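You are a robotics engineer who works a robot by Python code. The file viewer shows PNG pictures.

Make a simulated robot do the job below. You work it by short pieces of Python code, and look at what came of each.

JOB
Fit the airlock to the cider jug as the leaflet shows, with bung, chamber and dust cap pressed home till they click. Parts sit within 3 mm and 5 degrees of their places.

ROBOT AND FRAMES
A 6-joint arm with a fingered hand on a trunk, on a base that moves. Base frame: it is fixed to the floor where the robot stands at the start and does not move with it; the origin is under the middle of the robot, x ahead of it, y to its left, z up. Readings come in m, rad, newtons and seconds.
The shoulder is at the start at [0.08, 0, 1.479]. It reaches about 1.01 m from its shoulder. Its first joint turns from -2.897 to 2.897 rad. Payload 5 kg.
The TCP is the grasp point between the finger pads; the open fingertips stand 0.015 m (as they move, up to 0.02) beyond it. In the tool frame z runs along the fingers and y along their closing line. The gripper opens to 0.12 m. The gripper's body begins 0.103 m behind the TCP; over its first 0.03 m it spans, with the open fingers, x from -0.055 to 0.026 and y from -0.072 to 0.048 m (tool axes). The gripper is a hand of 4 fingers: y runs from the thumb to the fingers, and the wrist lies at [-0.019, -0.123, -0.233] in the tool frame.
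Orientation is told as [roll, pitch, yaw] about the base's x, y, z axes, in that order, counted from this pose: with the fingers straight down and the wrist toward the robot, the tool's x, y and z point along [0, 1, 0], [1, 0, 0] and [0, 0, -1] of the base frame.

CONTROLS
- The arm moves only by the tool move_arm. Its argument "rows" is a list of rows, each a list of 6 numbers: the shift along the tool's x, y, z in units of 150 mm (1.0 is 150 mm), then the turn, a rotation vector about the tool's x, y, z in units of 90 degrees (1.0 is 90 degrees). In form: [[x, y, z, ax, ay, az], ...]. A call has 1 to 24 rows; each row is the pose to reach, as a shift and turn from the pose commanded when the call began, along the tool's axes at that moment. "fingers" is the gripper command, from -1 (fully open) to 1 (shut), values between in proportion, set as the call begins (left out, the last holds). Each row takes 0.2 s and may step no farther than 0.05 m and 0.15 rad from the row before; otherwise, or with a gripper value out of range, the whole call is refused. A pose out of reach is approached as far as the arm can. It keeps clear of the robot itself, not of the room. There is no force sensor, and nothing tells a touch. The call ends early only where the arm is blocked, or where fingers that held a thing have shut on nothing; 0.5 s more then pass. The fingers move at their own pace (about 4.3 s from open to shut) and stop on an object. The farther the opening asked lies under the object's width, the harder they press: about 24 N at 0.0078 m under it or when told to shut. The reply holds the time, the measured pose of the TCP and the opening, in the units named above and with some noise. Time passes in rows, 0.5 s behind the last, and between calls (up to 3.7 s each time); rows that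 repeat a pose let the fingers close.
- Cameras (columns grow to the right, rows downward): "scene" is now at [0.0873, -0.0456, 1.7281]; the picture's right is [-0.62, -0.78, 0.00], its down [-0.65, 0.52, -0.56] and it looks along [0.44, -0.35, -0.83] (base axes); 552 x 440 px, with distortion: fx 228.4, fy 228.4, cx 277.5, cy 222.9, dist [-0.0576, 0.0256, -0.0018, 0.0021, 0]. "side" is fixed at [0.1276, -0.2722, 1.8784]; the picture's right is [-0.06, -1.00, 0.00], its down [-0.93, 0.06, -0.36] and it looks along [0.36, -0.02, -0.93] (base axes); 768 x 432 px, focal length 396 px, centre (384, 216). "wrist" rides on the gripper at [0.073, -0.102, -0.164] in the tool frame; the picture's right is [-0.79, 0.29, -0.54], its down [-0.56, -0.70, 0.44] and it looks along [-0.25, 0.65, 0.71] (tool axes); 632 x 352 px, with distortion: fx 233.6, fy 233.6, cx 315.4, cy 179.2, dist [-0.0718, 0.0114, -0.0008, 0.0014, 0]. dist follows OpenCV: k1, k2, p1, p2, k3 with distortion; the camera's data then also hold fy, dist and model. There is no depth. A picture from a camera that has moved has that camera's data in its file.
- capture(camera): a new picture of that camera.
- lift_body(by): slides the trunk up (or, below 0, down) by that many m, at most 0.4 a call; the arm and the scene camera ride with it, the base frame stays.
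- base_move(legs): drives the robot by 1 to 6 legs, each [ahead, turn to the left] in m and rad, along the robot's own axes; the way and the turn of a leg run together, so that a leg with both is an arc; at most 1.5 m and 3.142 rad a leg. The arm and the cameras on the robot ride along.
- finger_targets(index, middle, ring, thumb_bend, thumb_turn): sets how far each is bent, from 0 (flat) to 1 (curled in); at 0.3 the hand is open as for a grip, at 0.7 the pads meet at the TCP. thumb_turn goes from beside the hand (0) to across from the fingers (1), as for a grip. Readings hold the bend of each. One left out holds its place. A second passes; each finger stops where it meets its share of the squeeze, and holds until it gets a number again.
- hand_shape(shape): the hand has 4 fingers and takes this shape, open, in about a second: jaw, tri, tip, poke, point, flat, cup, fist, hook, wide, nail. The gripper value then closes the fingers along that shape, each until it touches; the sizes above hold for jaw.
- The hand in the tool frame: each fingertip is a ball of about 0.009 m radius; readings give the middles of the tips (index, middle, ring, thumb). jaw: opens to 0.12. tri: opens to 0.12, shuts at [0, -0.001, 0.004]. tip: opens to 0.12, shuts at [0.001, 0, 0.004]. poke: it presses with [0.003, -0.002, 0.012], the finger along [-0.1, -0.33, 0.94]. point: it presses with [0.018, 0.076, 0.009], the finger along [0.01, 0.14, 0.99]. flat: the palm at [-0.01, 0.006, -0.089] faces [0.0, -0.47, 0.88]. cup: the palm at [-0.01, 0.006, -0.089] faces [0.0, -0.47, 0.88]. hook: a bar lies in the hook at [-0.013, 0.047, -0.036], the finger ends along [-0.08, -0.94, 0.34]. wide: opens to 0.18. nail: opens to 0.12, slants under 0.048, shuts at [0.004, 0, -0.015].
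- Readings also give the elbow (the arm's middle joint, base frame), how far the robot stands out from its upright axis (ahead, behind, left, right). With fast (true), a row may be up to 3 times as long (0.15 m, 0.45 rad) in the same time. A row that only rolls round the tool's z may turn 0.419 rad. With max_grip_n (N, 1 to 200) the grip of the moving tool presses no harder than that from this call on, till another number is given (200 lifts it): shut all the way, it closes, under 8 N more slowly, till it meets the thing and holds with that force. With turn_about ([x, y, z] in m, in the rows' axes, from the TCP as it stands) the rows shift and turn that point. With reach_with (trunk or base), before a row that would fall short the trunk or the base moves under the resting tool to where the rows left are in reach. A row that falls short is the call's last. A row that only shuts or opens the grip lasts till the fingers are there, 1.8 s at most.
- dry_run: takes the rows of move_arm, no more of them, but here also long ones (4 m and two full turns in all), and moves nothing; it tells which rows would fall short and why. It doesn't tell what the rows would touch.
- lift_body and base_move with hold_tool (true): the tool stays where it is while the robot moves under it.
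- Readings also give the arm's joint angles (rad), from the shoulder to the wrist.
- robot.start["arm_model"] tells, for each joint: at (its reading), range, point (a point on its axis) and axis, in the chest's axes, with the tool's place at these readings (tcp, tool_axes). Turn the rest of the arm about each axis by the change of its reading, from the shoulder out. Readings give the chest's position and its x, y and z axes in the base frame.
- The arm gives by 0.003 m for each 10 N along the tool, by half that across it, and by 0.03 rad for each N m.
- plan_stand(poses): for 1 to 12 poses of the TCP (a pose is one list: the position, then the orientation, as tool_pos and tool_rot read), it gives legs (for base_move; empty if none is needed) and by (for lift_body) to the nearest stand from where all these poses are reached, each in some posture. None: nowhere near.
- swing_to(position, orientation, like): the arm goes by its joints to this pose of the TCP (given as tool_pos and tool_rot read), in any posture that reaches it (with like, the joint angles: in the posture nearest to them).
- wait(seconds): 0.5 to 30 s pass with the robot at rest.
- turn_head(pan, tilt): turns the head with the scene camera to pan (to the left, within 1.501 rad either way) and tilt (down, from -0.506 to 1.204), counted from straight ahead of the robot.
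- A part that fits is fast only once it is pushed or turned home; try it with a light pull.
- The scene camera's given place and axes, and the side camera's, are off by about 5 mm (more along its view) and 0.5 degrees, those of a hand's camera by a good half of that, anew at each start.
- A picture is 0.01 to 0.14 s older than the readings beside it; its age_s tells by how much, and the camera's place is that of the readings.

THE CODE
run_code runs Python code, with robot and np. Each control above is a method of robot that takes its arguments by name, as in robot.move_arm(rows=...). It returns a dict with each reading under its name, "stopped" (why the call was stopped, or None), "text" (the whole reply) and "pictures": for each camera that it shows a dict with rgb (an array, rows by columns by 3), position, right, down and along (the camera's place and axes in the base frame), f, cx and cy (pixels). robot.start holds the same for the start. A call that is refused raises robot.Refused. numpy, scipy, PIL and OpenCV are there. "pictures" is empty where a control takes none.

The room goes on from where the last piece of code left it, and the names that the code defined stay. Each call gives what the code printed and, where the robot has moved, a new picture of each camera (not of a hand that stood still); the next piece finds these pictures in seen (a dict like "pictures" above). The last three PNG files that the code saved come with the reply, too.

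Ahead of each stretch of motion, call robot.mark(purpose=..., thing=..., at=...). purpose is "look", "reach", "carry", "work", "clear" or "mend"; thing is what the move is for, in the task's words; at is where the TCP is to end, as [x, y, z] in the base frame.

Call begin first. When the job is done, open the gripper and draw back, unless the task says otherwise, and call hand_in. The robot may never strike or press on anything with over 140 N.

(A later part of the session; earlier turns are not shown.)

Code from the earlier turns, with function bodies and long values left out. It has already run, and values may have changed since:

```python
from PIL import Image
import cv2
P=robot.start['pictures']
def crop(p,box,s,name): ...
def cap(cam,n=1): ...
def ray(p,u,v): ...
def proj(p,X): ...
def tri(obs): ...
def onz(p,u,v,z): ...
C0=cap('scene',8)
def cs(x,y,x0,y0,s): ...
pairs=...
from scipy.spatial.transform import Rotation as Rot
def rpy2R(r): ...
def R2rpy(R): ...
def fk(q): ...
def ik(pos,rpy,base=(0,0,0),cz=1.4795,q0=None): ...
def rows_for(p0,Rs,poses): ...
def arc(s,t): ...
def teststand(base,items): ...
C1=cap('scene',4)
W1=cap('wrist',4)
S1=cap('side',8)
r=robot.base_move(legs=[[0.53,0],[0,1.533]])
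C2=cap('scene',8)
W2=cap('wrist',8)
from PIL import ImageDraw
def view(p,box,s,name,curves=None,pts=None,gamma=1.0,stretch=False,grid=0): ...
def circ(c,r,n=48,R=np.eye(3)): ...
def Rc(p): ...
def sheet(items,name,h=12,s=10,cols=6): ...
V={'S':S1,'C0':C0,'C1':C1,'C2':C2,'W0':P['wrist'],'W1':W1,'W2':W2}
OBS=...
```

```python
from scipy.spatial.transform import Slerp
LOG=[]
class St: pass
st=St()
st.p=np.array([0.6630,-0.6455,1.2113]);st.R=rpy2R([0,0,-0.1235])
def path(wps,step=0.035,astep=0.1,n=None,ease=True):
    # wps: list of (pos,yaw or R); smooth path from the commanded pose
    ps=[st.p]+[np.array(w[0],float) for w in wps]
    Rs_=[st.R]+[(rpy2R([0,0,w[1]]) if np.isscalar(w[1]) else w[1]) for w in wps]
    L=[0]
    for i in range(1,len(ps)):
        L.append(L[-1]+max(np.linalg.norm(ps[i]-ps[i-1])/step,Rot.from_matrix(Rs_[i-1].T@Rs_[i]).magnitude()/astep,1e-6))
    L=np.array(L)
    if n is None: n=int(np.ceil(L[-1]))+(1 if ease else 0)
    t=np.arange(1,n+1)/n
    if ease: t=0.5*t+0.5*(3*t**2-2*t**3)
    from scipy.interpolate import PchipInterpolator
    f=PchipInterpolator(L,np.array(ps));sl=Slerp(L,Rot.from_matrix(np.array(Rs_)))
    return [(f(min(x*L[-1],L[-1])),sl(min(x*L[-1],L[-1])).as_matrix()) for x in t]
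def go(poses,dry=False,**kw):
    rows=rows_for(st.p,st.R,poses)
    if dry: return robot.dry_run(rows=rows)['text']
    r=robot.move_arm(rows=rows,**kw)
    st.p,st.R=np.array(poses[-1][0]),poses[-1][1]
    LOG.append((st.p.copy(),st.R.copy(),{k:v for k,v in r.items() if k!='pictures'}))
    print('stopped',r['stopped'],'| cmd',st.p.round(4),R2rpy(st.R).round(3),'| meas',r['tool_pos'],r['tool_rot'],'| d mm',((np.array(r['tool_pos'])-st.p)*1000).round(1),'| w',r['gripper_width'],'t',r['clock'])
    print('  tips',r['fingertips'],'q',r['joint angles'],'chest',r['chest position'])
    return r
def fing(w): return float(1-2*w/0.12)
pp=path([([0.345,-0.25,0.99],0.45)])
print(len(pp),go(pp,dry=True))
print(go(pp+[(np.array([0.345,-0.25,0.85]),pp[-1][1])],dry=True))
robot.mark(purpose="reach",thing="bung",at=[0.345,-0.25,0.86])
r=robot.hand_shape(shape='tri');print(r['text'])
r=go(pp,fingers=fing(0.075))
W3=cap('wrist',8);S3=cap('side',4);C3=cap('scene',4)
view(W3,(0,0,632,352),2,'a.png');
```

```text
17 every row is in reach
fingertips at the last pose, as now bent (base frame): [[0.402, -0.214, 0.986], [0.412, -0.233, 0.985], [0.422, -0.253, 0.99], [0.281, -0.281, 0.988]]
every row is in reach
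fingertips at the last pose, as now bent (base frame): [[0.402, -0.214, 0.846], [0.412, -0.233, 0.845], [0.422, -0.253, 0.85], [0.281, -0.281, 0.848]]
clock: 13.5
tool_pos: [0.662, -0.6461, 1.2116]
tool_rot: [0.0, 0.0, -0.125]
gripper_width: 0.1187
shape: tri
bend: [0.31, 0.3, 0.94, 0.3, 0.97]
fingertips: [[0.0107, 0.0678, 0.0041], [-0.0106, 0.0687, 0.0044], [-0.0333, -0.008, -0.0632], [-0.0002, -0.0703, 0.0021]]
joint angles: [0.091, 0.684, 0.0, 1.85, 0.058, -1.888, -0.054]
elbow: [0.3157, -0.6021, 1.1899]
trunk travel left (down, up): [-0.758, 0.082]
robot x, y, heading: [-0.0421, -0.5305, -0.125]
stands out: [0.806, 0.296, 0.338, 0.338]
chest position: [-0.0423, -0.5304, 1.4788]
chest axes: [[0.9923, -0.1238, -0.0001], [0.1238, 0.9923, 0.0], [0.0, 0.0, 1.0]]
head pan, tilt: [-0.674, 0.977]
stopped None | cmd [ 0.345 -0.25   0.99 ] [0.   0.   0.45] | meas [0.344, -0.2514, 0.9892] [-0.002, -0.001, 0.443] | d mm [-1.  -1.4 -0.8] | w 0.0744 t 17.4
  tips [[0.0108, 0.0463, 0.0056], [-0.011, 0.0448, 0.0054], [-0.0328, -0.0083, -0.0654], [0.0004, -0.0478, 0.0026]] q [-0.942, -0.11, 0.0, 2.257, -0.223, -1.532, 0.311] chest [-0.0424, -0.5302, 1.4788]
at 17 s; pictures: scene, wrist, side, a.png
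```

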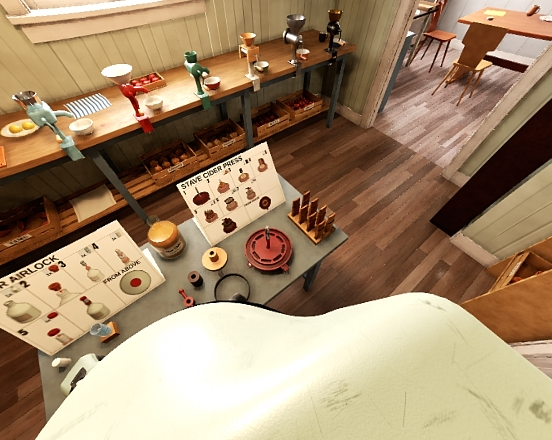

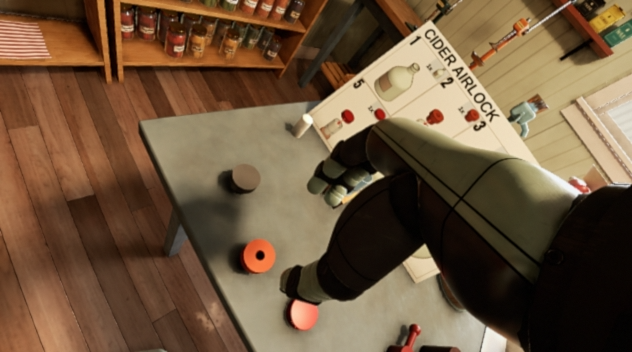

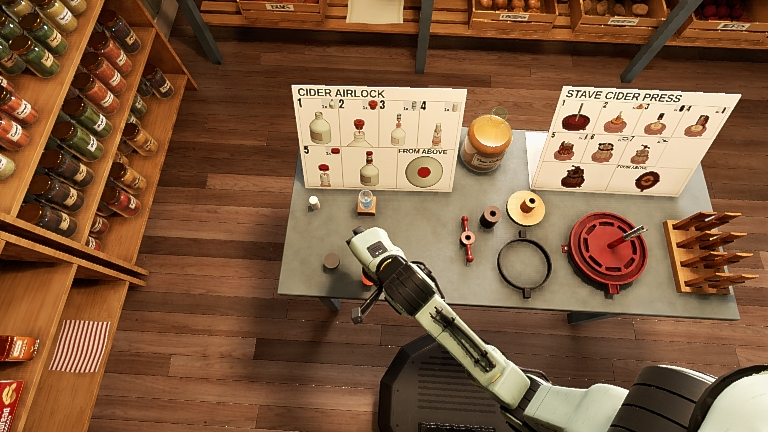

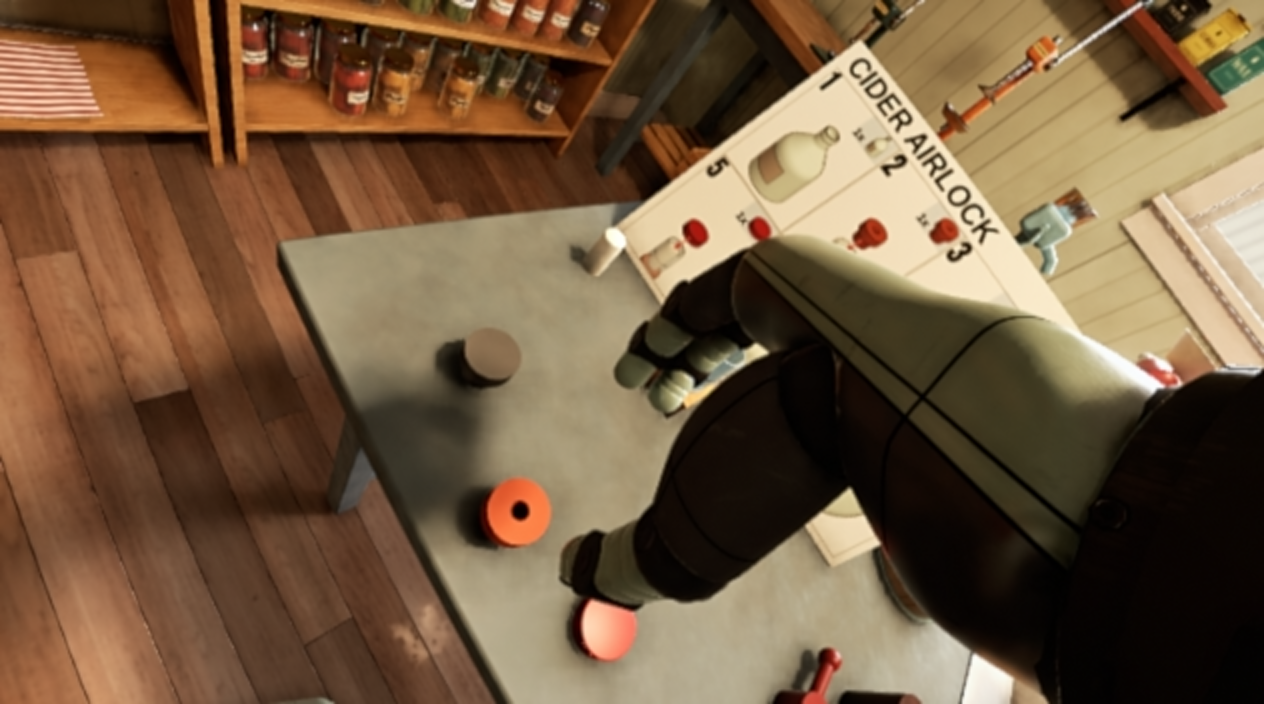

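```python
V={'S':S1,'C0':C0,'C1':C1,'C3':C3,'W0':P['wrist'],'W1':W1,'W2':W2,'W3':W3}
def undist(p,uv):
    uv=np.atleast_2d(np.array(uv,float))
    x0=(uv[:,0]-p['cx'])/p['f'];y0=(uv[:,1]-p['cy'])/p.get('fy',p['f']);x,y=x0.copy(),y0.copy()
    if p.get('dist') is not None:
        k1,k2,p1,p2,k3=p['dist']
        for i in range(20):
            r2=x*x+y*y;c=1+k1*r2+k2*r2*r2
            x,y=(x0-2*p1*x*y-p2*(r2+2*x*x))/c,(y0-p1*(r2+2*y*y)-2*p2*x*y)/c
    return np.stack([x,y,np.ones_like(x)],1)
def orth(M):
    u,s,vt=np.linalg.svd(M);return u@vt
PAR={'mS':np.zeros(6),'mC':np.zeros(6),'mW':np.zeros(6)}
for k in V: PAR['d'+k]=np.zeros(6)
def cam(k,PAR_=None):
    A=PAR if PAR_ is None else PAR_
    p=V[k]
    if 'R_' not in p: p['R_']=orth(Rc(p))
    R=p['R_'];m=A['m'+k[0]]+A.get('d'+k,0)
    R2=R@Rot.from_rotvec(m[3:]).as_matrix();q=dict(p);q['position']=p['position']+R@m[:3]
    q['right'],q['down'],q['along']=R2.T;q['R']=R2
    return q
def mkplane(c):
    c=np.array(c,float);o=c.mean(0);u,s,vt=np.linalg.svd(c-o);return dict(o=o,B=vt,c=c)
PL={'floor':mkplane([[-0.4,0.8,0],[1.8,0.7,0],[1.7,-2.2,0],[-0.5,-1.7,0]]),
 'L1':mkplane([[0.769,-0.0915,1.104],[0.7273,-0.5106,1.106],[0.581,-0.495,0.842],[0.62,-0.077,0.845]]),
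 'L2':mkplane([[0.7244,-0.7437,1.105],[0.679,-1.17,1.1],[0.526,-1.147,0.835],[0.576,-0.725,0.838]]),
 'table':mkplane([[0.329,-0.002,.835],[0.82,-0.045,.835],[0.715,-1.25,.835],[0.185,-1.2,.835]])}
for k in PL: PAR['p'+k]=np.zeros(3)
def plane(k,A=None):
    A=PAR if A is None else A
    q=PL[k];a=A['p'+k];n=q['B'][2]+a[1]*q['B'][0]+a[2]*q['B'][1];n=n/np.linalg.norm(n)
    return q['o']+a[0]*q['B'][2],n
def bp(c,xn,pl):
    d=xn@c['R'].T;t=((pl[0]-c['position'])@pl[1])/(d@pl[1]);return c['position']+d*t[:,None],t
def inpoly(k,X,grow=0.):
    q=PL[k];c=(q['c']-q['o'])@q['B'][:2].T;x=(X-q['o'])@q['B'][:2].T;ok=np.ones(len(X),bool)
    for i in range(4):
        e=c[(i+1)%4]-c[i];n=np.array([-e[1],e[0]])/np.linalg.norm(e)
        if n@(-c[i])<0:n=-n
        ok&=((x-c[i])@n>-grow)
    return ok
HAND=np.array([[255,235],[290,165],[370,110],[420,112],[632,170],[632,352],[490,352],[415,275],[330,335],[262,335]],np.int32)
GR={}
def grid(k):
    p=V[k];H,W=p['rgb'].shape[:2]
    if k[0] not in GR:
        u,v=np.meshgrid(np.arange(W)+.5,np.arange(H)+.5);GR[k[0]]=undist(p,np.stack([u.ravel(),v.ravel()],1))
    return GR[k[0]],H,W
def vmask(k,pk):
    g,H,W=grid(k);c=cam(k);X,t=bp(c,g,plane(pk));m=(t>0)&inpoly(pk,X,-0.004)
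    for o in PL:
        if o!=pk and o!='floor':
            X2,t2=bp(c,g,plane(o));m&=~((t2>0)&(t2<t)&inpoly(o,X2,0.02))
    m=m.reshape(H,W).astype(np.uint8)
    if k[0]=='W': cv2.fillPoly(m,[HAND],0)
    return m,X
def gray(k):
    a=V[k].get('rgbf',V[k]['rgb']).astype(np.float32);return (a@np.array([.3,.5,.2],np.float32))
def match(a,b,pk,MK,rad=4,h=7,thr=0.85,nmax=60):
    ma,X=MK[a,pk];mb,_=MK[b,pk];H,W=ma.shape;cb=cam(b)
    if ma.sum()<300 or mb.sum()<300: return None
    z=(X-cb['position'])@cb['along'];uv=proj(cb,X);rr=np.linalg.norm(X-cb['position'],axis=1);uv[z<0.4*rr]=-100
    uv=uv.reshape(H,W,2).astype(np.float32)-.5
    m=ma&cv2.remap(mb,uv[...,0],uv[...,1],cv2.INTER_NEAREST)
    m=cv2.erode(m,np.ones((2*h+1,2*h+1),np.uint8));e=h+rad+2;m[:e]=0;m[-e:]=0;m[:,:e]=0;m[:,-e:]=0
    if m.sum()<30:return None
    gy,gx=np.gradient(uv,axis=(0,1));sc=np.median(np.sqrt(np.abs(gx[...,0]*gy[...,1]-gx[...,1]*gy[...,0]))[m>0])
    if sc<0.999 or sc>5: return None
    ga=gray(a);gb=cv2.GaussianBlur(gray(b),(0,0),max(0.01,0.45*np.sqrt(max(sc*sc-1,0))))
    wb=cv2.remap(gb,uv[...,0],uv[...,1],cv2.INTER_CUBIC)
    ga=cv2.GaussianBlur(ga,(0,0),0.8);wb=cv2.GaussianBlur(wb,(0,0),0.8)
    f=cv2.goodFeaturesToTrack(ga,nmax*2,0.01,8,mask=m,blockSize=9)
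    if f is None:return None
    A=[];B=[]
    for x,y in f[:,0].astype(int):
        T=ga[y-h:y+h+1,x-h:x+h+1];I=wb[y-h-rad:y+h+rad+1,x-h-rad:x+h+rad+1]
        s=cv2.matchTemplate(I,T,cv2.TM_CCOEFF_NORMED);j,i=np.unravel_index(s.argmax(),s.shape)
        if s[j,i]<thr-0.1 or min(i,j)==0 or max(i,j)==2*rad: continue
        d=np.array([i-rad,j-rad],float);ty,tx=np.gradient(T);yy,xx=np.mgrid[-h:h+1,-h:h+1]
        J=np.stack([tx.ravel(),ty.ravel(),T.ravel()-T.mean(),np.ones(T.size),xx.ravel(),yy.ravel()],1);Ji=np.linalg.pinv(J)
        ev=np.linalg.eigvalsh(np.cov(J[:,:2].T))
        if ev[0]<0.08*ev[1]: continue
        for it in range(5):
            Q=cv2.getRectSubPix(wb,(2*h+1,2*h+1),(float(x+d[0]),float(y+d[1])));c=Ji@Q.ravel();d-=np.clip(0.9*c[:2]/max(c[2],0.1),-.7,.7)
        if np.corrcoef(Q.ravel(),T.ravel())[0,1]<thr or np.abs(d).max()>rad: continue
        A.append([x+.5,y+.5]);B.append([x+.5+d[0],y+.5+d[1]])
        if len(A)>=nmax:break
    if len(A)<3:return None
    A=np.array(A);Xb,_=bp(cam(a),undist(V[a],B),plane(pk));B=proj(cb,Xb)
    return dict(a=a,b=b,pk=pk,xa=undist(V[a],A),xb=undist(V[b],B),A=A,B=B)
MT={}
def matchall(new=None,rad=4,planes=('floor','L1','L2'),among=None):
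    ks=list(V) if among is None else list(dict.fromkeys(list(among)+list(new)))
    MK={(k,pk):vmask(k,pk) for k in ks for pk in planes}
    for a in ks:
        for b in ks:
            if a==b or (new and a not in new and b not in new):continue
            for pk in planes:
                MT.pop((a,b,pk),None)
                m=match(a,b,pk,MK,rad=rad)
                if m: MT[a,b,pk]=m
SIG={'mS':[.005,.005,.01,.009,.009,.009],'mC':[.005,.005,.01,.009,.009,.009],'mW':[.003,.003,.005,.005,.005,.005],'pfloor':[.001,1e-4,1e-4],'ptable':[.02,1e-4,1e-4],'pL1':[.02,.1,.1],'pL2':[.02,.1,.1],'dS':[1e-5]*6}
def sig(k): return np.array(SIG.get(k,[.0005]*3+[.001]*3 if k[0]=='d' else [1.]*len(PAR[k])))
EXTRA={}
def solve(iters=8,verbose=True):
    terms=[]
    for key,m in MT.items():
        def f(A,m=m):
            ca=cam(m['a'],A);X,_=bp(cam(m['b'],A),m['xb'],plane(m['pk'],A));Y=(X-ca['position'])@ca['R']
            return ((Y[:,:2]/Y[:,2:]-m['xa'][:,:2])*ca['f']).ravel()
        terms.append((key,list({'m'+m['a'][0],'m'+m['b'][0],'d'+m['a'],'d'+m['b'],'p'+m['pk']}),f,0.2,0.5))
    for key,t in EXTRA.items(): terms.append((key,)+t)
    ks=list(PAR);off=dict(zip(ks,np.cumsum([0]+[len(PAR[k]) for k in ks])));N=sum(len(PAR[k]) for k in ks)
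    for it in range(iters):
        Hh=np.zeros((N,N));g=np.zeros(N)
        for k in ks:
            i=np.arange(len(PAR[k]))+off[k];w=1/sig(k)**2;Hh[i,i]+=w
            if k[0] in 'mdp': g[i]+=w*PAR[k]
        for key,dep,f,c,s in terms:
            r0=f(PAR);J=[];idx=[]
            for k in dep:
                for j in range(len(PAR[k])):
                    A=dict(PAR);v=PAR[k].copy();v[j]+=1e-6;A[k]=v;J.append((f(A)-r0)/1e-6);idx.append(off[k]+j)
            J=np.array(J).T;cc=max(c,1.5*np.median(np.abs(r0))) if it<iters-3 else c
            w=1/(1+(r0/cc/1.5)**2)/s**2
            Hh[np.ix_(idx,idx)]+=J.T@(J*w[:,None]);g[idx]+=J.T@(w*r0)
        dx=-np.linalg.solve(Hh,g)
        for k in ks: PAR[k]=PAR[k]+dx[off[k]:off[k]+len(PAR[k])]
    sd=np.sqrt(np.diag(np.linalg.inv(Hh)));global SD,RES
    SD={k:sd[off[k]:off[k]+len(PAR[k])] for k in ks}
    RES={key:(len(f(PAR)),round(float(np.median(np.abs(f(PAR)))),2)) for key,dep,f,c,s in terms}
    if verbose:
        for k in ks: print(k,(PAR[k]*1000).round(1),'+-',(SD[k]*1000).round(1))
np.set_printoptions(suppress=True,linewidth=160)
import time;t0=time.time()
matchall(rad=8);solve(verbose=False);matchall(rad=3);solve();print(RES,time.time()-t0)
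```

```text
mS [-0.6 -0.2 -5.1 -3.2  0.3 -0.1] +- [1.7 1.8 2.6 0.9 0.9 1.2]
mC [-4.2  1.6  3.2  4.8  1.5 -9.9] +- [1.5 2.  2.5 1.2 1.2 1.2]
mW [ 1.5 -2.1 -2.  -4.  -0.3  2.2] +- [1.7 1.6 1.9 1.2 1.3 1.2]
dS [-0. -0. -0. -0.  0. -0.] +- [0. 0. 0. 0. 0. 0.]
dC0 [-0.   0.   0.1  0.1 -0.1  0. ] +- [0.5 0.5 0.5 0.7 0.7 0.8]
dC1 [ 0.  -0.   0.   0.1  0.1  0.1] +- [0.5 0.5 0.5 0.9 0.8 1. ]
dC3 [-0.   0.  -0.  -0.2  0.  -0.2] +- [0.5 0.5 0.5 0.7 0.7 0.8]
dW0 [ 0.1  0.  -0.2 -0.5 -0.8 -0.2] +- [0.4 0.5 0.5 0.8 0.7 0.8]
dW1 [-0.  -0.1  0.   0.4 -0.1  0.2] +- [0.5 0.5 0.5 0.9 0.9 0.9]
dW2 [-0.1  0.1  0.1 -0.  -0.5  0.6] +- [0.5 0.5 0.5 0.8 0.8 0.8]
dW3 [ 0.1 -0.1  0.  -0.   1.4 -0.4] +- [0.5 0.5 0.5 0.8 0.7 0.8]
pfloor [-0.2 -0.  -0. ] +- [1.  0.1 0.1]
pL1 [ 1.6 -3.3  8.2] +- [1.4 3.  3. ]
pL2 [-6.6 11.1  5.9] +- [ 1.9  6.9 10.4]
ptable [0. 0. 0.] +- [20.   0.1  0.1]
{('S', 'W0', 'floor'): (120, 0.15), ('S', 'W2', 'L1'): (32, 0.06), ('S', 'W2', 'L2'): (20, 0.04), ('S', 'W3', 'floor'): (52, 0.22), ('S', 'W3', 'L1'): (16, 0.05), ('C0', 'S', 'floor'): (58, 0.25), ('C0', 'S', 'L1'): (36, 0.05), ('C0', 'S', 'L2'): (26, 0.03), ('C0', 'C3', 'floor'): (22, 0.39), ('C0', 'C3', 'L1'): (32, 0.04), ('C0', 'C3', 'L2'): (26, 0.04), ('C0', 'W0', 'floor'): (6, 0.01), ('C0', 'W1', 'floor'): (40, 0.34), ('C0', 'W2', 'L1'): (12, 0.04), ('C0', 'W2', 'L2'): (6, 0.04), ('C1', 'C0', 'floor'): (6, 0.2), ('C1', 'C3', 'floor'): (6, 0.33), ('C1', 'W1', 'floor'): (6, 0.43), ('C3', 'S', 'floor'): (22, 0.28), ('C3', 'S', 'L1'): (56, 0.07), ('C3', 'S', 'L2'): (34, 0.04), ('C3', 'W0', 'L1'): (6, 0.08), ('C3', 'W1', 'floor'): (26, 0.2), ('C3', 'W2', 'L1'): (26, 0.05), ('C3', 'W3', 'L1'): (10, 0.08), ('W0', 'W2', 'floor'): (6, 0.17), ('W0', 'W3', 'L1'): (6, 0.05), ('W1', 'S', 'floor'): (84, 0.29)} 7.131854295730591
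at 17 s; pictures: none, as the robot has not moved
```

```python
from scipy.ndimage import map_coordinates
def samp(k,uv):
    a=V[k].get('rgbf',V[k]['rgb']).astype(np.float32);sh=uv.shape[:-1];uv=uv.reshape(-1,2)
    return np.stack([map_coordinates(a[...,c],[uv[:,1]-.5,uv[:,0]-.5],order=3,mode='nearest') for c in range(3)],-1).reshape(*sh,3)
def edges(k,c,r,arc=(-180,180),rng=2.0,n=48,minstr=6,wcol=None,R=np.eye(3)):
    # arc in degrees, 0 = side facing the camera
    C=cam(k);c=np.array(c);d=R.T@(C['position']-c);a0=np.arctan2(d[1],d[0])
    arcs=[arc] if np.isscalar(arc[0]) else arc
    t=np.concatenate([a0+np.radians(np.arange(a,b,360/n)) for a,b in arcs])
    f=lambda t:proj(C,c+r*np.stack([np.cos(t),np.sin(t),0*t],1)@R.T)
    uv=f(t);tg=f(t+.01)-uv;nn=np.stack([tg[:,1],-tg[:,0]],1);nn/=np.linalg.norm(nn,axis=1)[:,None]
    nn*=np.sign(((uv-proj(C,c))*nn).sum(1))[:,None]
    s=np.arange(-rng-.5,rng+.51,0.1);pr=samp(k,uv[:,None]+nn[:,None]*s[None,:,None])
    dg=pr[:,10:]-pr[:,:-10];g=np.linalg.norm(dg,axis=2) if wcol is None else -(dg@np.array(wcol));s=s[5:-5]
    out=[]
    for i in range(len(t)):
        j=g[i].argmax()
        if j in(0,len(s)-1) or g[i,j]<minstr:continue
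        w=np.clip(g[i]-0.6*g[i,j],0,None)*(np.abs(s-s[j])<1.0);out.append(uv[i]+nn[i]*(w@s)/w.sum())
    return np.array(out).reshape(-1,2)
def cres(C,xn,c,r,R=np.eye(3)):
    # signed pixel distance of the points from the circle's image
    c=np.array(c);n=R[:,2]
    X,_=bp(C,xn,(c,n));d=X-c;d/=np.linalg.norm(d,axis=1)[:,None];tg=np.cross(n,d)
    def pr(X):
        Y=(X-C['position'])@C['R'];return Y[:,:2]/Y[:,2:]
    a=pr(c+r*d);t=pr(c+r*d+1e-4*tg)-a;nn=np.stack([t[:,1],-t[:,0]],1);nn/=np.linalg.norm(nn,axis=1)[:,None]
    nn*=np.sign(((a-pr(c[None]))*nn).sum(1))[:,None]
    return ((xn[:,:2]-a)*nn).sum(1)*C['f']
ED={}
def addc(obj,ring,k,uv=None,**kw):
    xy=PAR['o'+obj];z,rr=PAR['o'+obj+'_'+ring]
    if uv is None: uv=edges(k,[*xy,z],rr,**kw)
    key=(obj,ring,k)
    if len(uv)<2: EXTRA.pop(key,None);return
    ED[key]=uv;xn=undist(V[k],uv);bk='pb'+obj+ring+k[0]
    if bk not in PAR: PAR[bk]=np.zeros(1);SIG[bk]=[0.3]
    def f(A): return cres(cam(k,A),xn,[*A['o'+obj],A['o'+obj+'_'+ring][0]],A['o'+obj+'_'+ring][1])-A[bk][0]
    EXTRA[key]=(['m'+k[0],'d'+k,'o'+obj,'o'+obj+'_'+ring,bk],f,0.2,0.6)
def rings(obj): return [k[len(obj)+2:] for k in PAR if k.startswith('o'+obj+'_')]
def show(obj,ks,name,size=440,cols=3,draw=True,**kw):
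    ims=[]
    for k in ks:
        C=cam(k);cs_=[circ([*PAR['o'+obj],PAR['o'+obj+'_'+g][0]],PAR['o'+obj+'_'+g][1]) for g in rings(obj)]
        uv=proj(C,np.concatenate(cs_));m=(uv.min(0)+uv.max(0))/2;h=int(np.ptp(uv,axis=0).max()/2*1.3+4);H,W=C['rgb'].shape[:2]
        x=int(np.clip(m[0],h,W-h));y=int(np.clip(m[1],h,H-h));s=max(1,size//(2*h))
        im=view(C,(x-h,y-h,x+h,y+h),s,None,curves=cs_ if draw else None,**kw);ImageDraw.Draw(im).text((2,2),f'{k} {x-h},{y-h} x{s}',fill='blue');ims.append(im)
    S=Image.new('RGB',(size*min(cols,len(ims)),size*((len(ims)+cols-1)//cols)))
    for i,im in enumerate(ims):S.paste(im,(size*(i%cols),size*(i//cols)))
    S.save(name)
def rep(*pre):
    for k in PAR:
        if k.startswith(pre): print(k,(PAR[k]*1000).round(1),'+-',(SD.get(k,np.zeros(1))*1000).round(1))
for n,o in {'bung':{'S':pairs['bung'][0],'C0':pairs['bung'][1],'W3':(260,255.3)},'cap':{'S':pairs['cap'][0],'C0':pairs['cap'][1],'W3':(304.5,314)},
 'solid':{'S':pairs['solid'][0],'C0':pairs['solid'][1],'W3':(246,177)},
 'float':{'S':cs(166,180,295,180,9),'C3':cs(160,625,40,300,10),'W3':(307.5,119)},
 'ch':{'S':pairs['chtop'][0],'C0':pairs['chtop'][1],'C3':cs(557,290,40,300,10)},
 'jug':{'S':pairs['jugtop'][0],'C0':pairs['jugtop'][1],'C3':(152,220)},
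 'cider':{'S':cs(472,370,440,90,9),'W2':cs(545,410,160,200,10)}}.items():
    X,e=tri([(cam(k),*uv) for k,uv in o.items()]);print(n,X.round(4),np.round(e,4))
view(W3,(225,225,335,340),9,'a.png');view(C3,(135,205,200,270),14,'b.png');view(W3,(215,100,325,205),9,'c.png')
```

```text
bung [ 0.3412 -0.2486  0.8746] [0.0002 0.0002 0.0003]
cap [ 0.3534 -0.3473  0.8524] [0.0003 0.0006 0.0009]
solid [ 0.3915 -0.151   0.8707] [0.0003 0.0001 0.0002]
float [ 0.5596 -0.1064  0.8866] [0.0004 0.0004 0.0001]
ch [ 0.545  -0.2506  0.9278] [0.0002 0.0007 0.0008]
jug [ 0.6986 -0.5982  1.0441] [0.0009 0.0012 0.0007]
cider [ 0.6909 -0.5962  0.976 ] [0.0008 0.0008]
at 17 s; pictures: a.png, b.png, c.png
```

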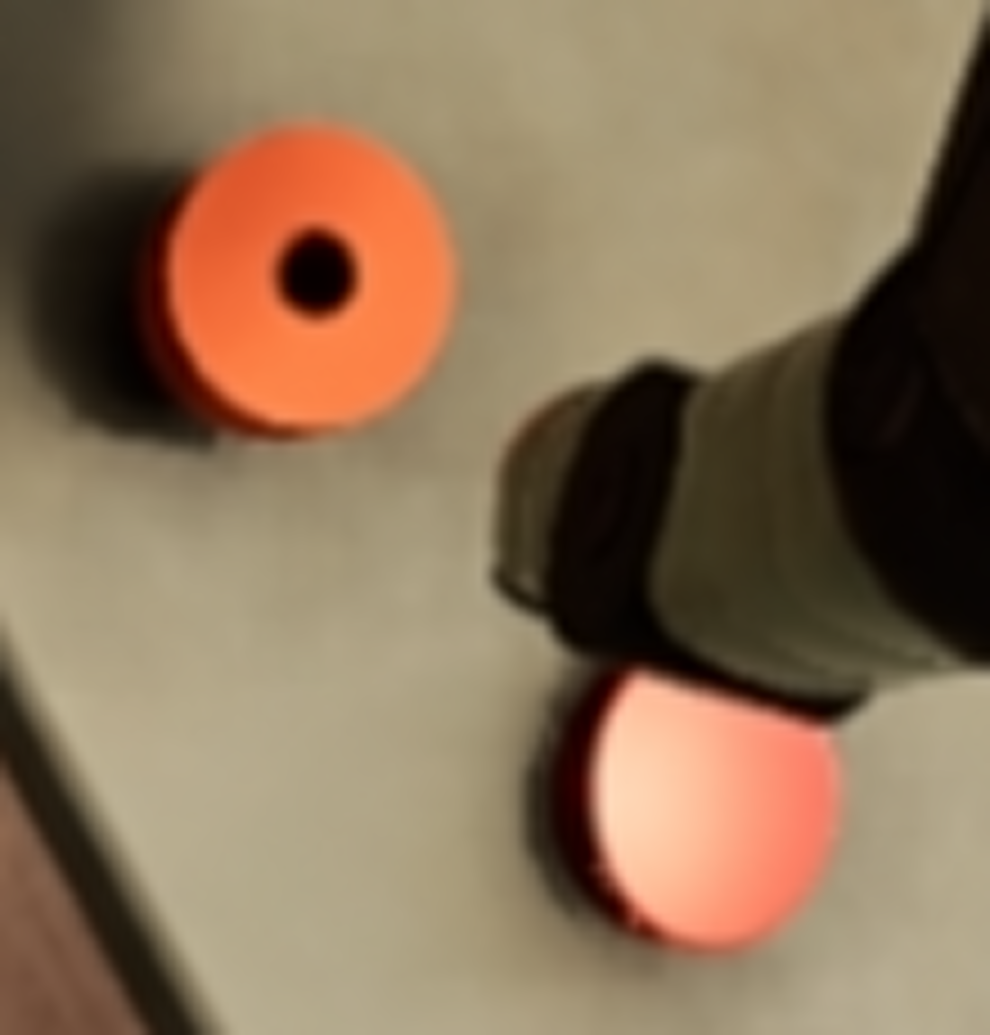

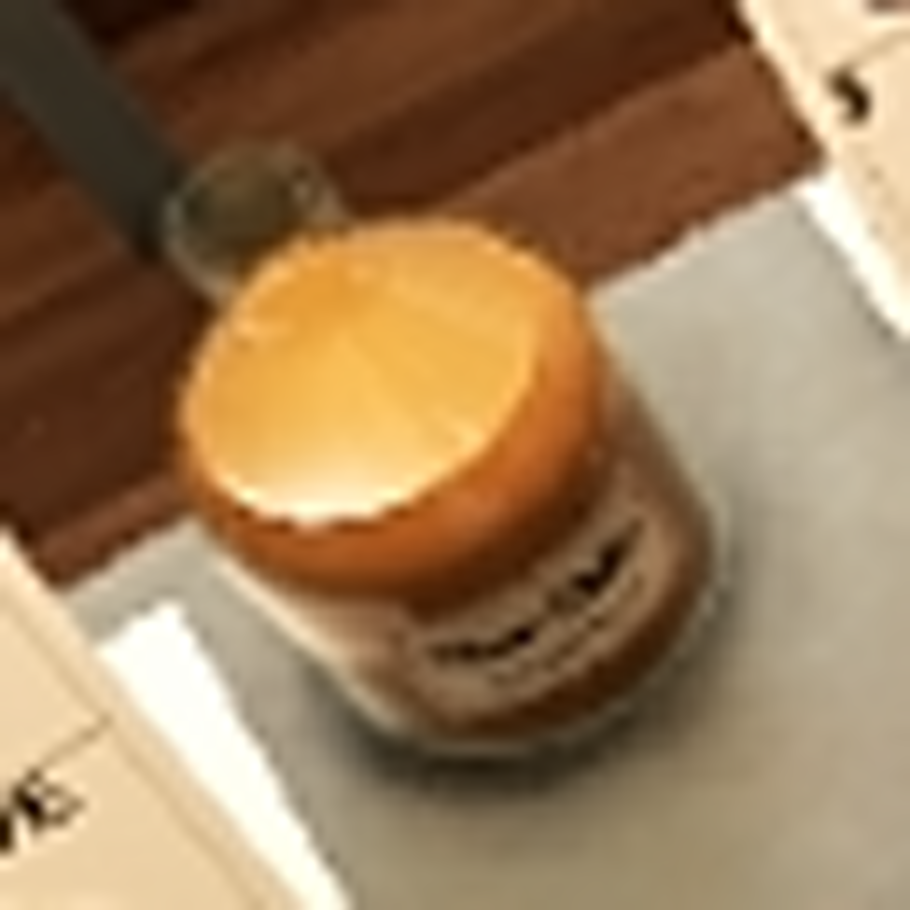

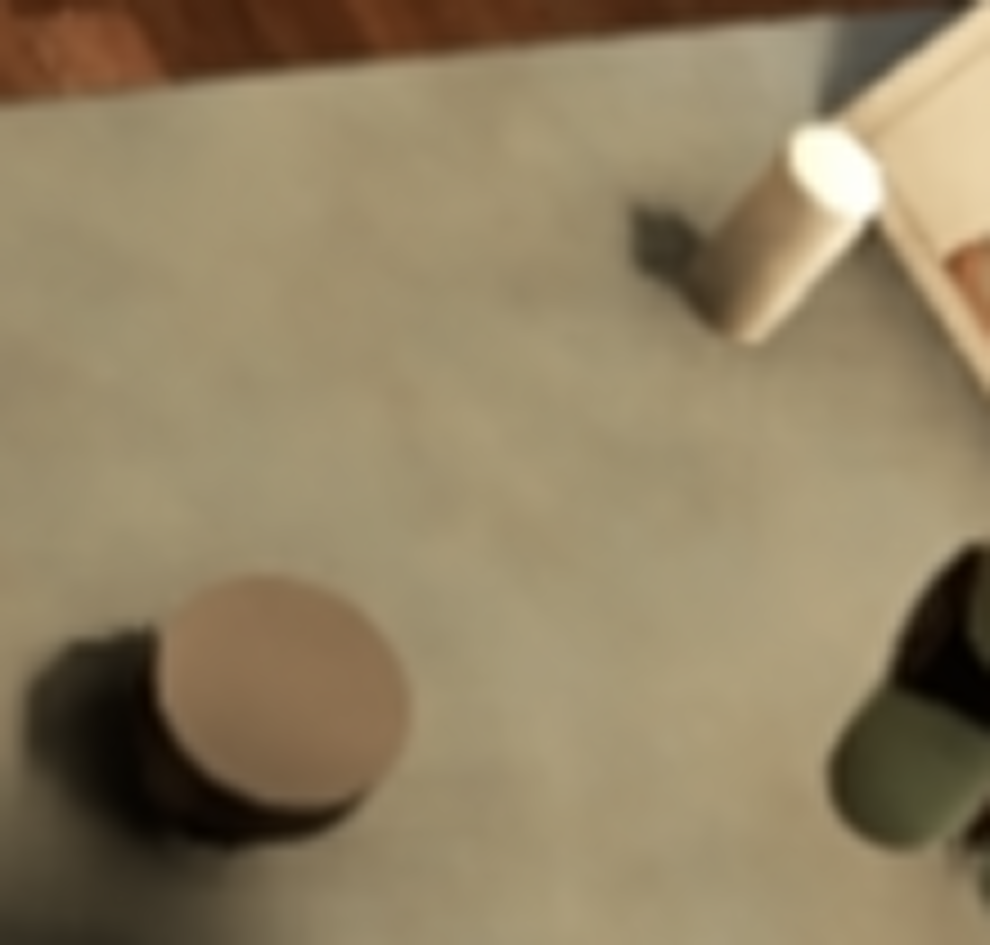

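```python
def setobj(o,xy,**rg):
    PAR['o'+o]=np.array(xy,float)
    for g,v in rg.items(): PAR['o'+o+'_'+g]=np.array(v,float)
setobj('bung',[.3412,-.2486],top=[.8746,.021],hole=[.8746,.006])
setobj('cap',[.3534,-.3473],top=[.8524,.021])
setobj('solid',[.3915,-.151],top=[.8707,.021])
setobj('float',[.5596,-.1064],top=[.8866,.0115])
setobj('jug',[.692,-.5965],cider=[.976,.05],base=[.84,.065])
def addpt(name,obs,s=0.5):
    PAR['x'+name]=tri([(cam(k),*uv) for k,uv in obs.items()])[0]
    for k,uv in obs.items():
        EXTRA['x',name,k]=(['m'+k[0],'d'+k,'x'+name],(lambda A,k=k,uv=uv:proj(cam(k,A),A['x'+name])[0]-uv),0.5,s)
for it in range(3):
    for k in ['S','C0','W3']:
        addc('bung','top',k);addc('solid','top',k);addc('bung','hole',k,n=16,rng=1.5)
        addc('cap','top',k,arc=(-180,180) if k!='W3' else (-60,140))
    for k in ['S','C3','W3']: addc('float','top',k,n=24,wcol=[.3,.3,.6])
    for k in ['S','C0','C3','W2']:
        addc('jug','cider',k,arc=(-180,180) if k=='W2' else (-110,110),wcol=[0,.7,.7],n=72)
    solve(5,False)
rep('o','m')
show('bung',['S','C0','W3'],'a.png');show('cap',['S','C0','W3'],'b.png');show('jug',['S','C0','C3','W2'],'c.png',cols=2,size=600)
view(W3,(130,110,160,140),10,None)
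print(tri([(cam('S'),277.7,293.4),(cam('W3'),139.5,121.3)]))
print(tri([(cam('S'),740.4,318.7),(cam('C0'),437.3,194.5),(cam('C3'),348.3,236.6),(cam('W1'),214.7,86.3)]))
print(tri([(cam('S'),525,131.7),(cam('C0'),300.9,169.3),(cam('W2'),273,250.3)]))
```

```text
mS [-1.6 -0.1 -5.  -3.2  0.8 -0. ] +- [1.4 1.7 2.5 0.9 0.8 1.2]
mC [-4.8  2.3  2.7  5.1  1.8 -9.9] +- [1.4 1.9 2.4 1.2 1.1 1.2]
mW [ 0.5 -2.3 -2.8 -4.1  0.6  1.9] +- [1.4 1.6 1.8 1.2 1.1 1.1]
obung [ 341.4 -248.3] +- [1.1 1. ]
obung_top [872.2  20.6] +- [2.7 0.3]
obung_hole [872.6   5.7] +- [2.7 0.4]
ocap [ 353.7 -346.6] +- [1.1 1.1]
ocap_top [851.5  20.5] +- [2.6 0.4]
osolid [ 391.3 -150.9] +- [1.1 1.1]
osolid_top [872.3  20.5] +- [2.3 0.4]
ofloat [ 560.  -106.2] +- [1.3 1.3]
ofloat_top [886.7  11.6] +- [2.2 0.5]
ojug [ 696.5 -597.4] +- [1.3 1.2]
ojug_cider [967.9  48. ] +- [2.5 0.4]
ojug_base [840.  65.] +- [1000. 1000.]
(array([ 0.32025403, -0.00486134,  0.84045291]), [0.00017657973655066316, 0.0001765797365505641])
(array([ 0.18076632, -1.19081706,  0.83888922]), [0.00046676850262982177, 0.003969616265187173, 0.0014544596201063252, 0.00294525208204849])
(array([ 0.7616737 , -0.74160523,  0.84567194]), [0.001195605683743031, 0.0017786243065915205, 0.0006478689835955479])
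at 17 s; pictures: a.png, b.png, c.png
```

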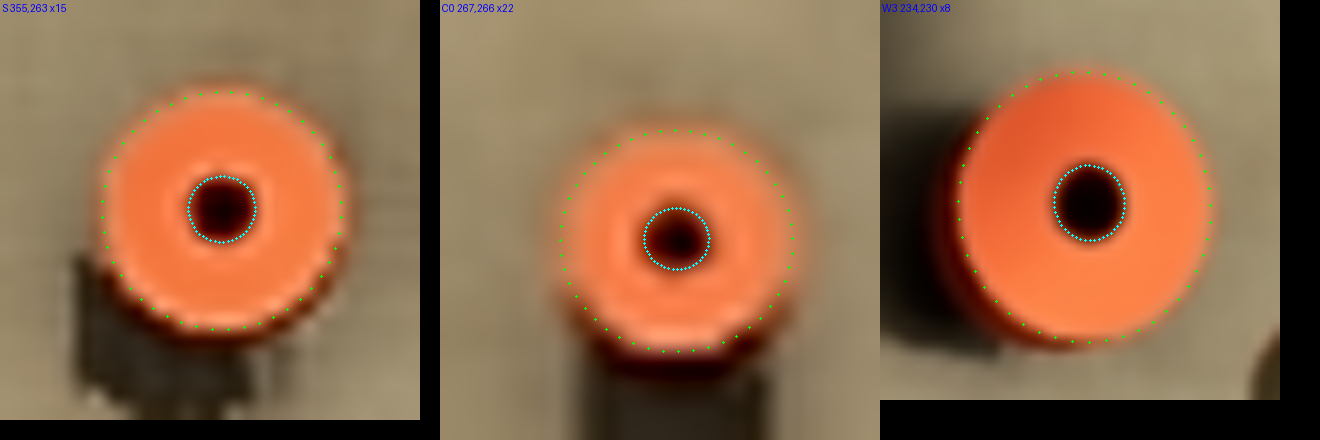

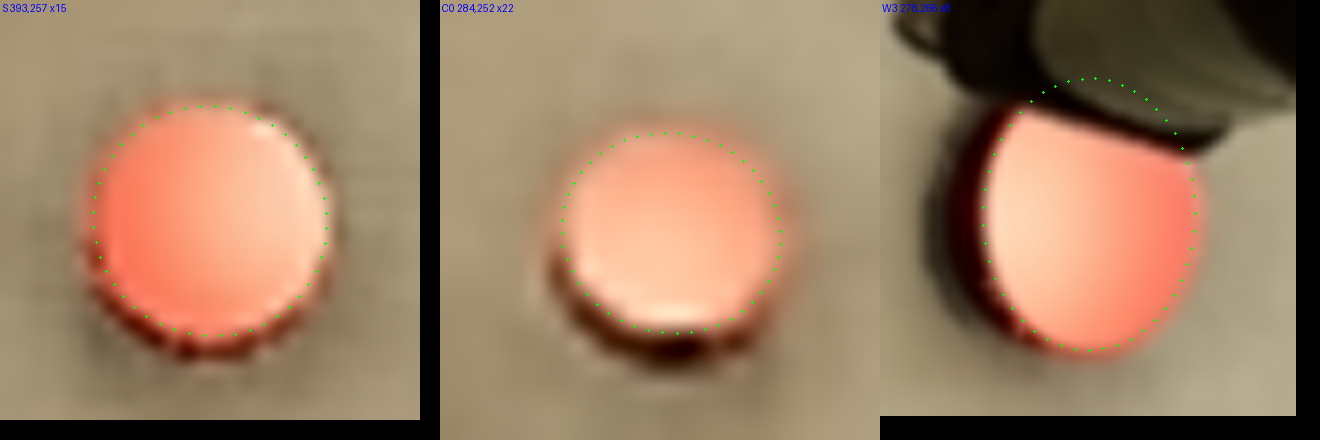

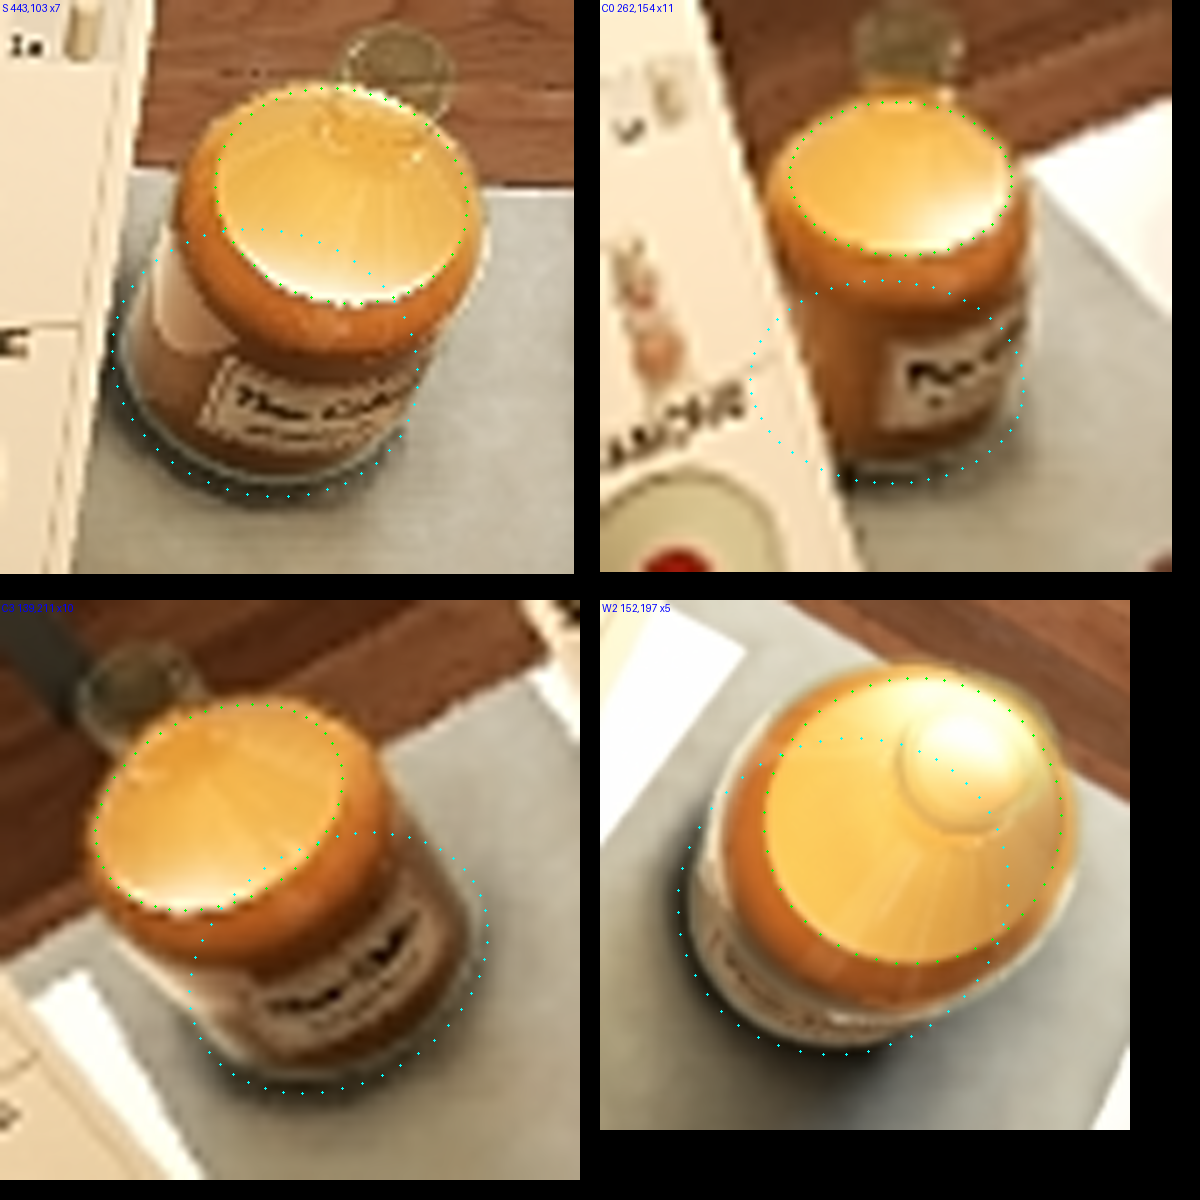

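```python
def addv(k,p,tool=None):
    V[k]=p
    if k[0]=='S': SIG['d'+k]=[1e-5]*6
    PAR['d'+k]=np.zeros(6)
    p['cmd']=(st.p.copy(),st.R.copy());p['log']=LOG[-1][2]
V['W3']['cmd']=(st.p.copy(),st.R.copy());V['W3']['log']=LOG[-1][2]
robot.mark(purpose="reach",thing="bung",at=[0.3414,-0.2483,0.87])
r=go(path([([0.3418,-0.248,0.905],0.45)],step=0.025))
addv('W4',cap('wrist',8));addv('S4',cap('side',4))
view(V['W4'],(240,160,360,290),9,'a.png',gamma=0.6)
for k in ['W3','W4']:
    p=V[k];tp,R=p['cmd'];print((R.T@(p['position']-tp)).round(4),(R.T@Rc(p)).T.round(4).tolist())
    tp=p['log']['tool_pos'];R=rpy2R(p['log']['tool_rot']);print((R.T@(p['position']-tp)).round(4),(R.T@Rc(p)).T.round(4).tolist())
```

```text
stopped None | cmd [ 0.3418 -0.248   0.905 ] [0.   0.   0.45] | meas [0.341, -0.2493, 0.9041] [0.001, -0.001, 0.445] | d mm [-0.8 -1.3 -0.9] | w 0.0744 t 18.8
  tips [[0.0108, 0.0463, 0.0056], [-0.011, 0.0448, 0.0054], [-0.0328, -0.0083, -0.0654], [0.0004, -0.0478, 0.0026]] q [-0.953, -0.183, 0.0, 2.059, -0.237, -1.272, 0.384] chest [-0.0424, -0.5304, 1.4789]
[ 0.074  -0.1021 -0.1625] [[-0.7904, 0.2843, -0.5426], [-0.5566, -0.7032, 0.4423], [-0.2557, 0.6517, 0.7141]]
[ 0.0738 -0.1009 -0.1635] [[-0.7895, 0.2904, -0.5407], [-0.5607, -0.6998, 0.4427], [-0.2497, 0.6528, 0.7153]]
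[ 0.0737 -0.1028 -0.1612] [[-0.7918, 0.2834, -0.541], [-0.5556, -0.7024, 0.4451], [-0.2539, 0.653, 0.7135]]
[ 0.0742 -0.1017 -0.1621] [[-0.7898, 0.2879, -0.5415], [-0.5595, -0.7, 0.4438], [-0.2513, 0.6535, 0.7139]]
at 19 s; pictures: scene, wrist, side, a.png
```

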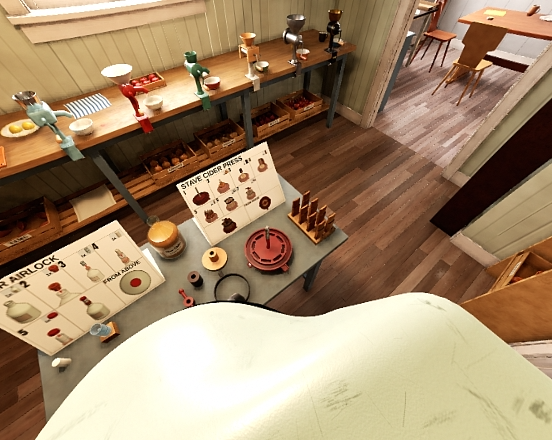

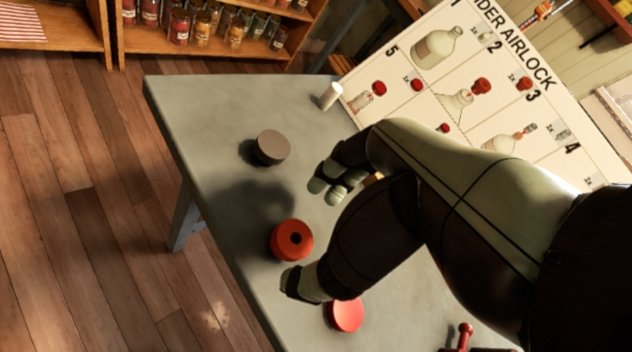

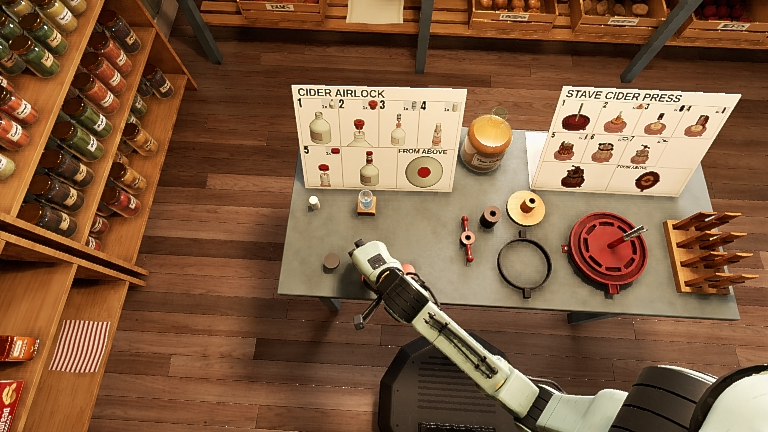

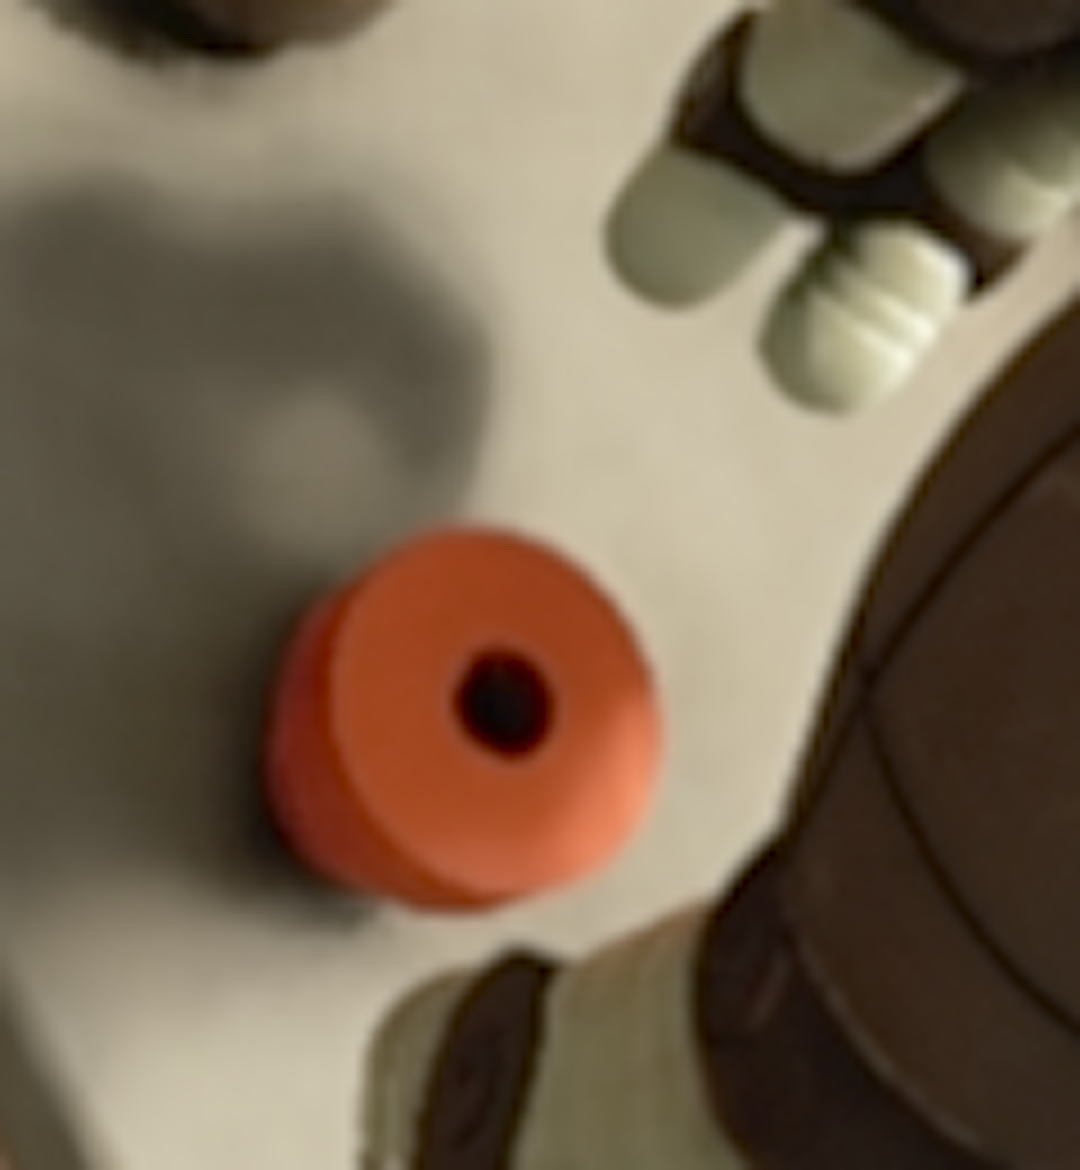

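```python
V['W0']['log']=robot.start;V['W1']['log']=dict(tool_pos=[-0.0842,-0.7093,1.21],tool_rot=[0.002,0,-1.651]);V['W2']['log']=dict(tool_pos=[0.6627,-0.6452,1.2113],tool_rot=[-0.002,0,-0.125])
def mount():
    global MT_t,MT_R
    ts=[];Rs_=[]
    for k,p in V.items():
        if k[0]=='W':
            R=rpy2R(p['log']['tool_rot']);ts.append(R.T@(p['position']-p['log']['tool_pos']));Rs_.append(R.T@Rc(p))
    MT_t=np.clip(np.mean(ts,0),[.0725,-.1025,-.1645],[.0735,-.1015,-.1635]);MT_R=orth(np.mean(Rs_,0));return np.mean(ts,0),np.std(ts,0)
print(mount())
def tool(k,A=None):
    C=cam(k,A);R=C['R']@MT_R.T;return C['position']-R@MT_t,R
def intool(k,X):
    p,R=tool(k);return R.T@(np.array(X)-p)
matchall(new=['W4'],rad=3)
PAR['obung_low']=np.array([.859,.021]);PAR['ocap_low']=np.array([.84,.021]);PAR['osolid_low']=np.array([.859,.021])
solve(4,False)
LUM=[.3,.6,.1]
for it in range(3):
    k='W4';addc('bung','top',k);addc('solid','top',k);addc('bung','hole',k,n=24,rng=1.5);addc('bung','low',k,arc=(0,75),wcol=[-.3,-.6,-.1],minstr=3)
    addc('float','top',k,n=24,wcol=[.3,.3,.6]);addc('solid','low',k,arc=(0,75),wcol=[-.3,-.6,-.1],minstr=3)
    solve(4,False)
rep('o','m','dW')
tp,R=tool('W4');print(tp,R2rpy(R))
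tips=tp+np.array(r['fingertips'])@R.T
print(proj(cam('W4'),tips))
C=cam('W4')
def ballc(C,X,r):
    d=X-C['position'];d/=np.linalg.norm(d);a=np.cross(d,[0,0,1]);a/=np.linalg.norm(a);return circ(X,r,36,np.array([a,np.cross(d,a),d]).T)
view(C,(250,160,360,310),8,'b.png',gamma=0.6,curves=[ballc(C,X,.009) for X in tips])
show('bung',['W4'],'a.png',size=800,gamma=.6)
print(intool('W4',[*PAR['obung'],PAR['obung_top'][0]]))
```

```text
(array([ 0.07400745, -0.10222028, -0.16305979]), array([0.00043192, 0.0010291 , 0.00061302]))
mS [-2.3 -0.3 -5.7 -3.1  1.  -0.3] +- [1.3 1.5 2.3 0.8 0.8 1.1]
mC [ -5.3   2.4   1.8   5.4   1.9 -10. ] +- [1.3 1.7 2.2 1.1 1.1 1.1]
mW [ 0.6 -3.2 -3.4 -4.4  0.7  1.5] +- [1.3 1.4 1.6 1.1 1.  1. ]
dW0 [ 0.1 -0.1 -0.1 -0.3 -1.  -0.1] +- [0.4 0.5 0.4 0.7 0.6 0.7]
dW1 [-0.  -0.1  0.   0.4 -0.1  0.2] +- [0.5 0.5 0.5 0.8 0.9 0.9]
dW2 [-0.2  0.1  0.2 -0.  -0.4  0.8] +- [0.4 0.4 0.4 0.8 0.8 0.7]
dW3 [-0.4  0.4  0.1  0.4  2.  -0.4] +- [0.3 0.3 0.3 0.6 0.6 0.6]
obung [ 341.9 -248. ] +- [1.  0.9]
obung_top [870.8  20.5] +- [2.1 0.3]
obung_hole [871.4   6. ] +- [2.1 0.3]
ocap [ 353.7 -346.3] +- [1. 1.]
ocap_top [851.9  20.6] +- [2.4 0.4]
osolid [ 391.6 -150.2] +- [1. 1.]
osolid_top [871.8  20.6] +- [1.9 0.3]
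ofloat [ 560.2 -105.6] +- [1.2 1.1]
ofloat_top [886.9  11.6] +- [1.9 0.4]
ojug [ 696.7 -597. ] +- [1.2 1.1]
ojug_cider [968.4  48.1] +- [2.3 0.4]
ojug_base [840.  65.] +- [1000. 1000.]
dW4 [ 0.5 -0.5 -0.3 -0.7 -0.4 -0.4] +- [0.3 0.4 0.3 0.6 0.6 0.6]
obung_low [856.   20.1] +- [3.6 0.9]
ocap_low [840.  21.] +- [1000. 1000.]
osolid_low [855.2  19.3] +- [3.5 1.3]
[ 0.34018547 -0.24690584  0.90725237] [0.00141338 0.00199268 0.44093903]
[[315.98860018 185.22596523]
 [332.53588722 198.03792917]
 [399.67558711 233.48922269]
 [293.16011941 281.00227535]]
[-0.00177942  0.00116093  0.03642216]
at 19 s; pictures: b.png, a.png
```

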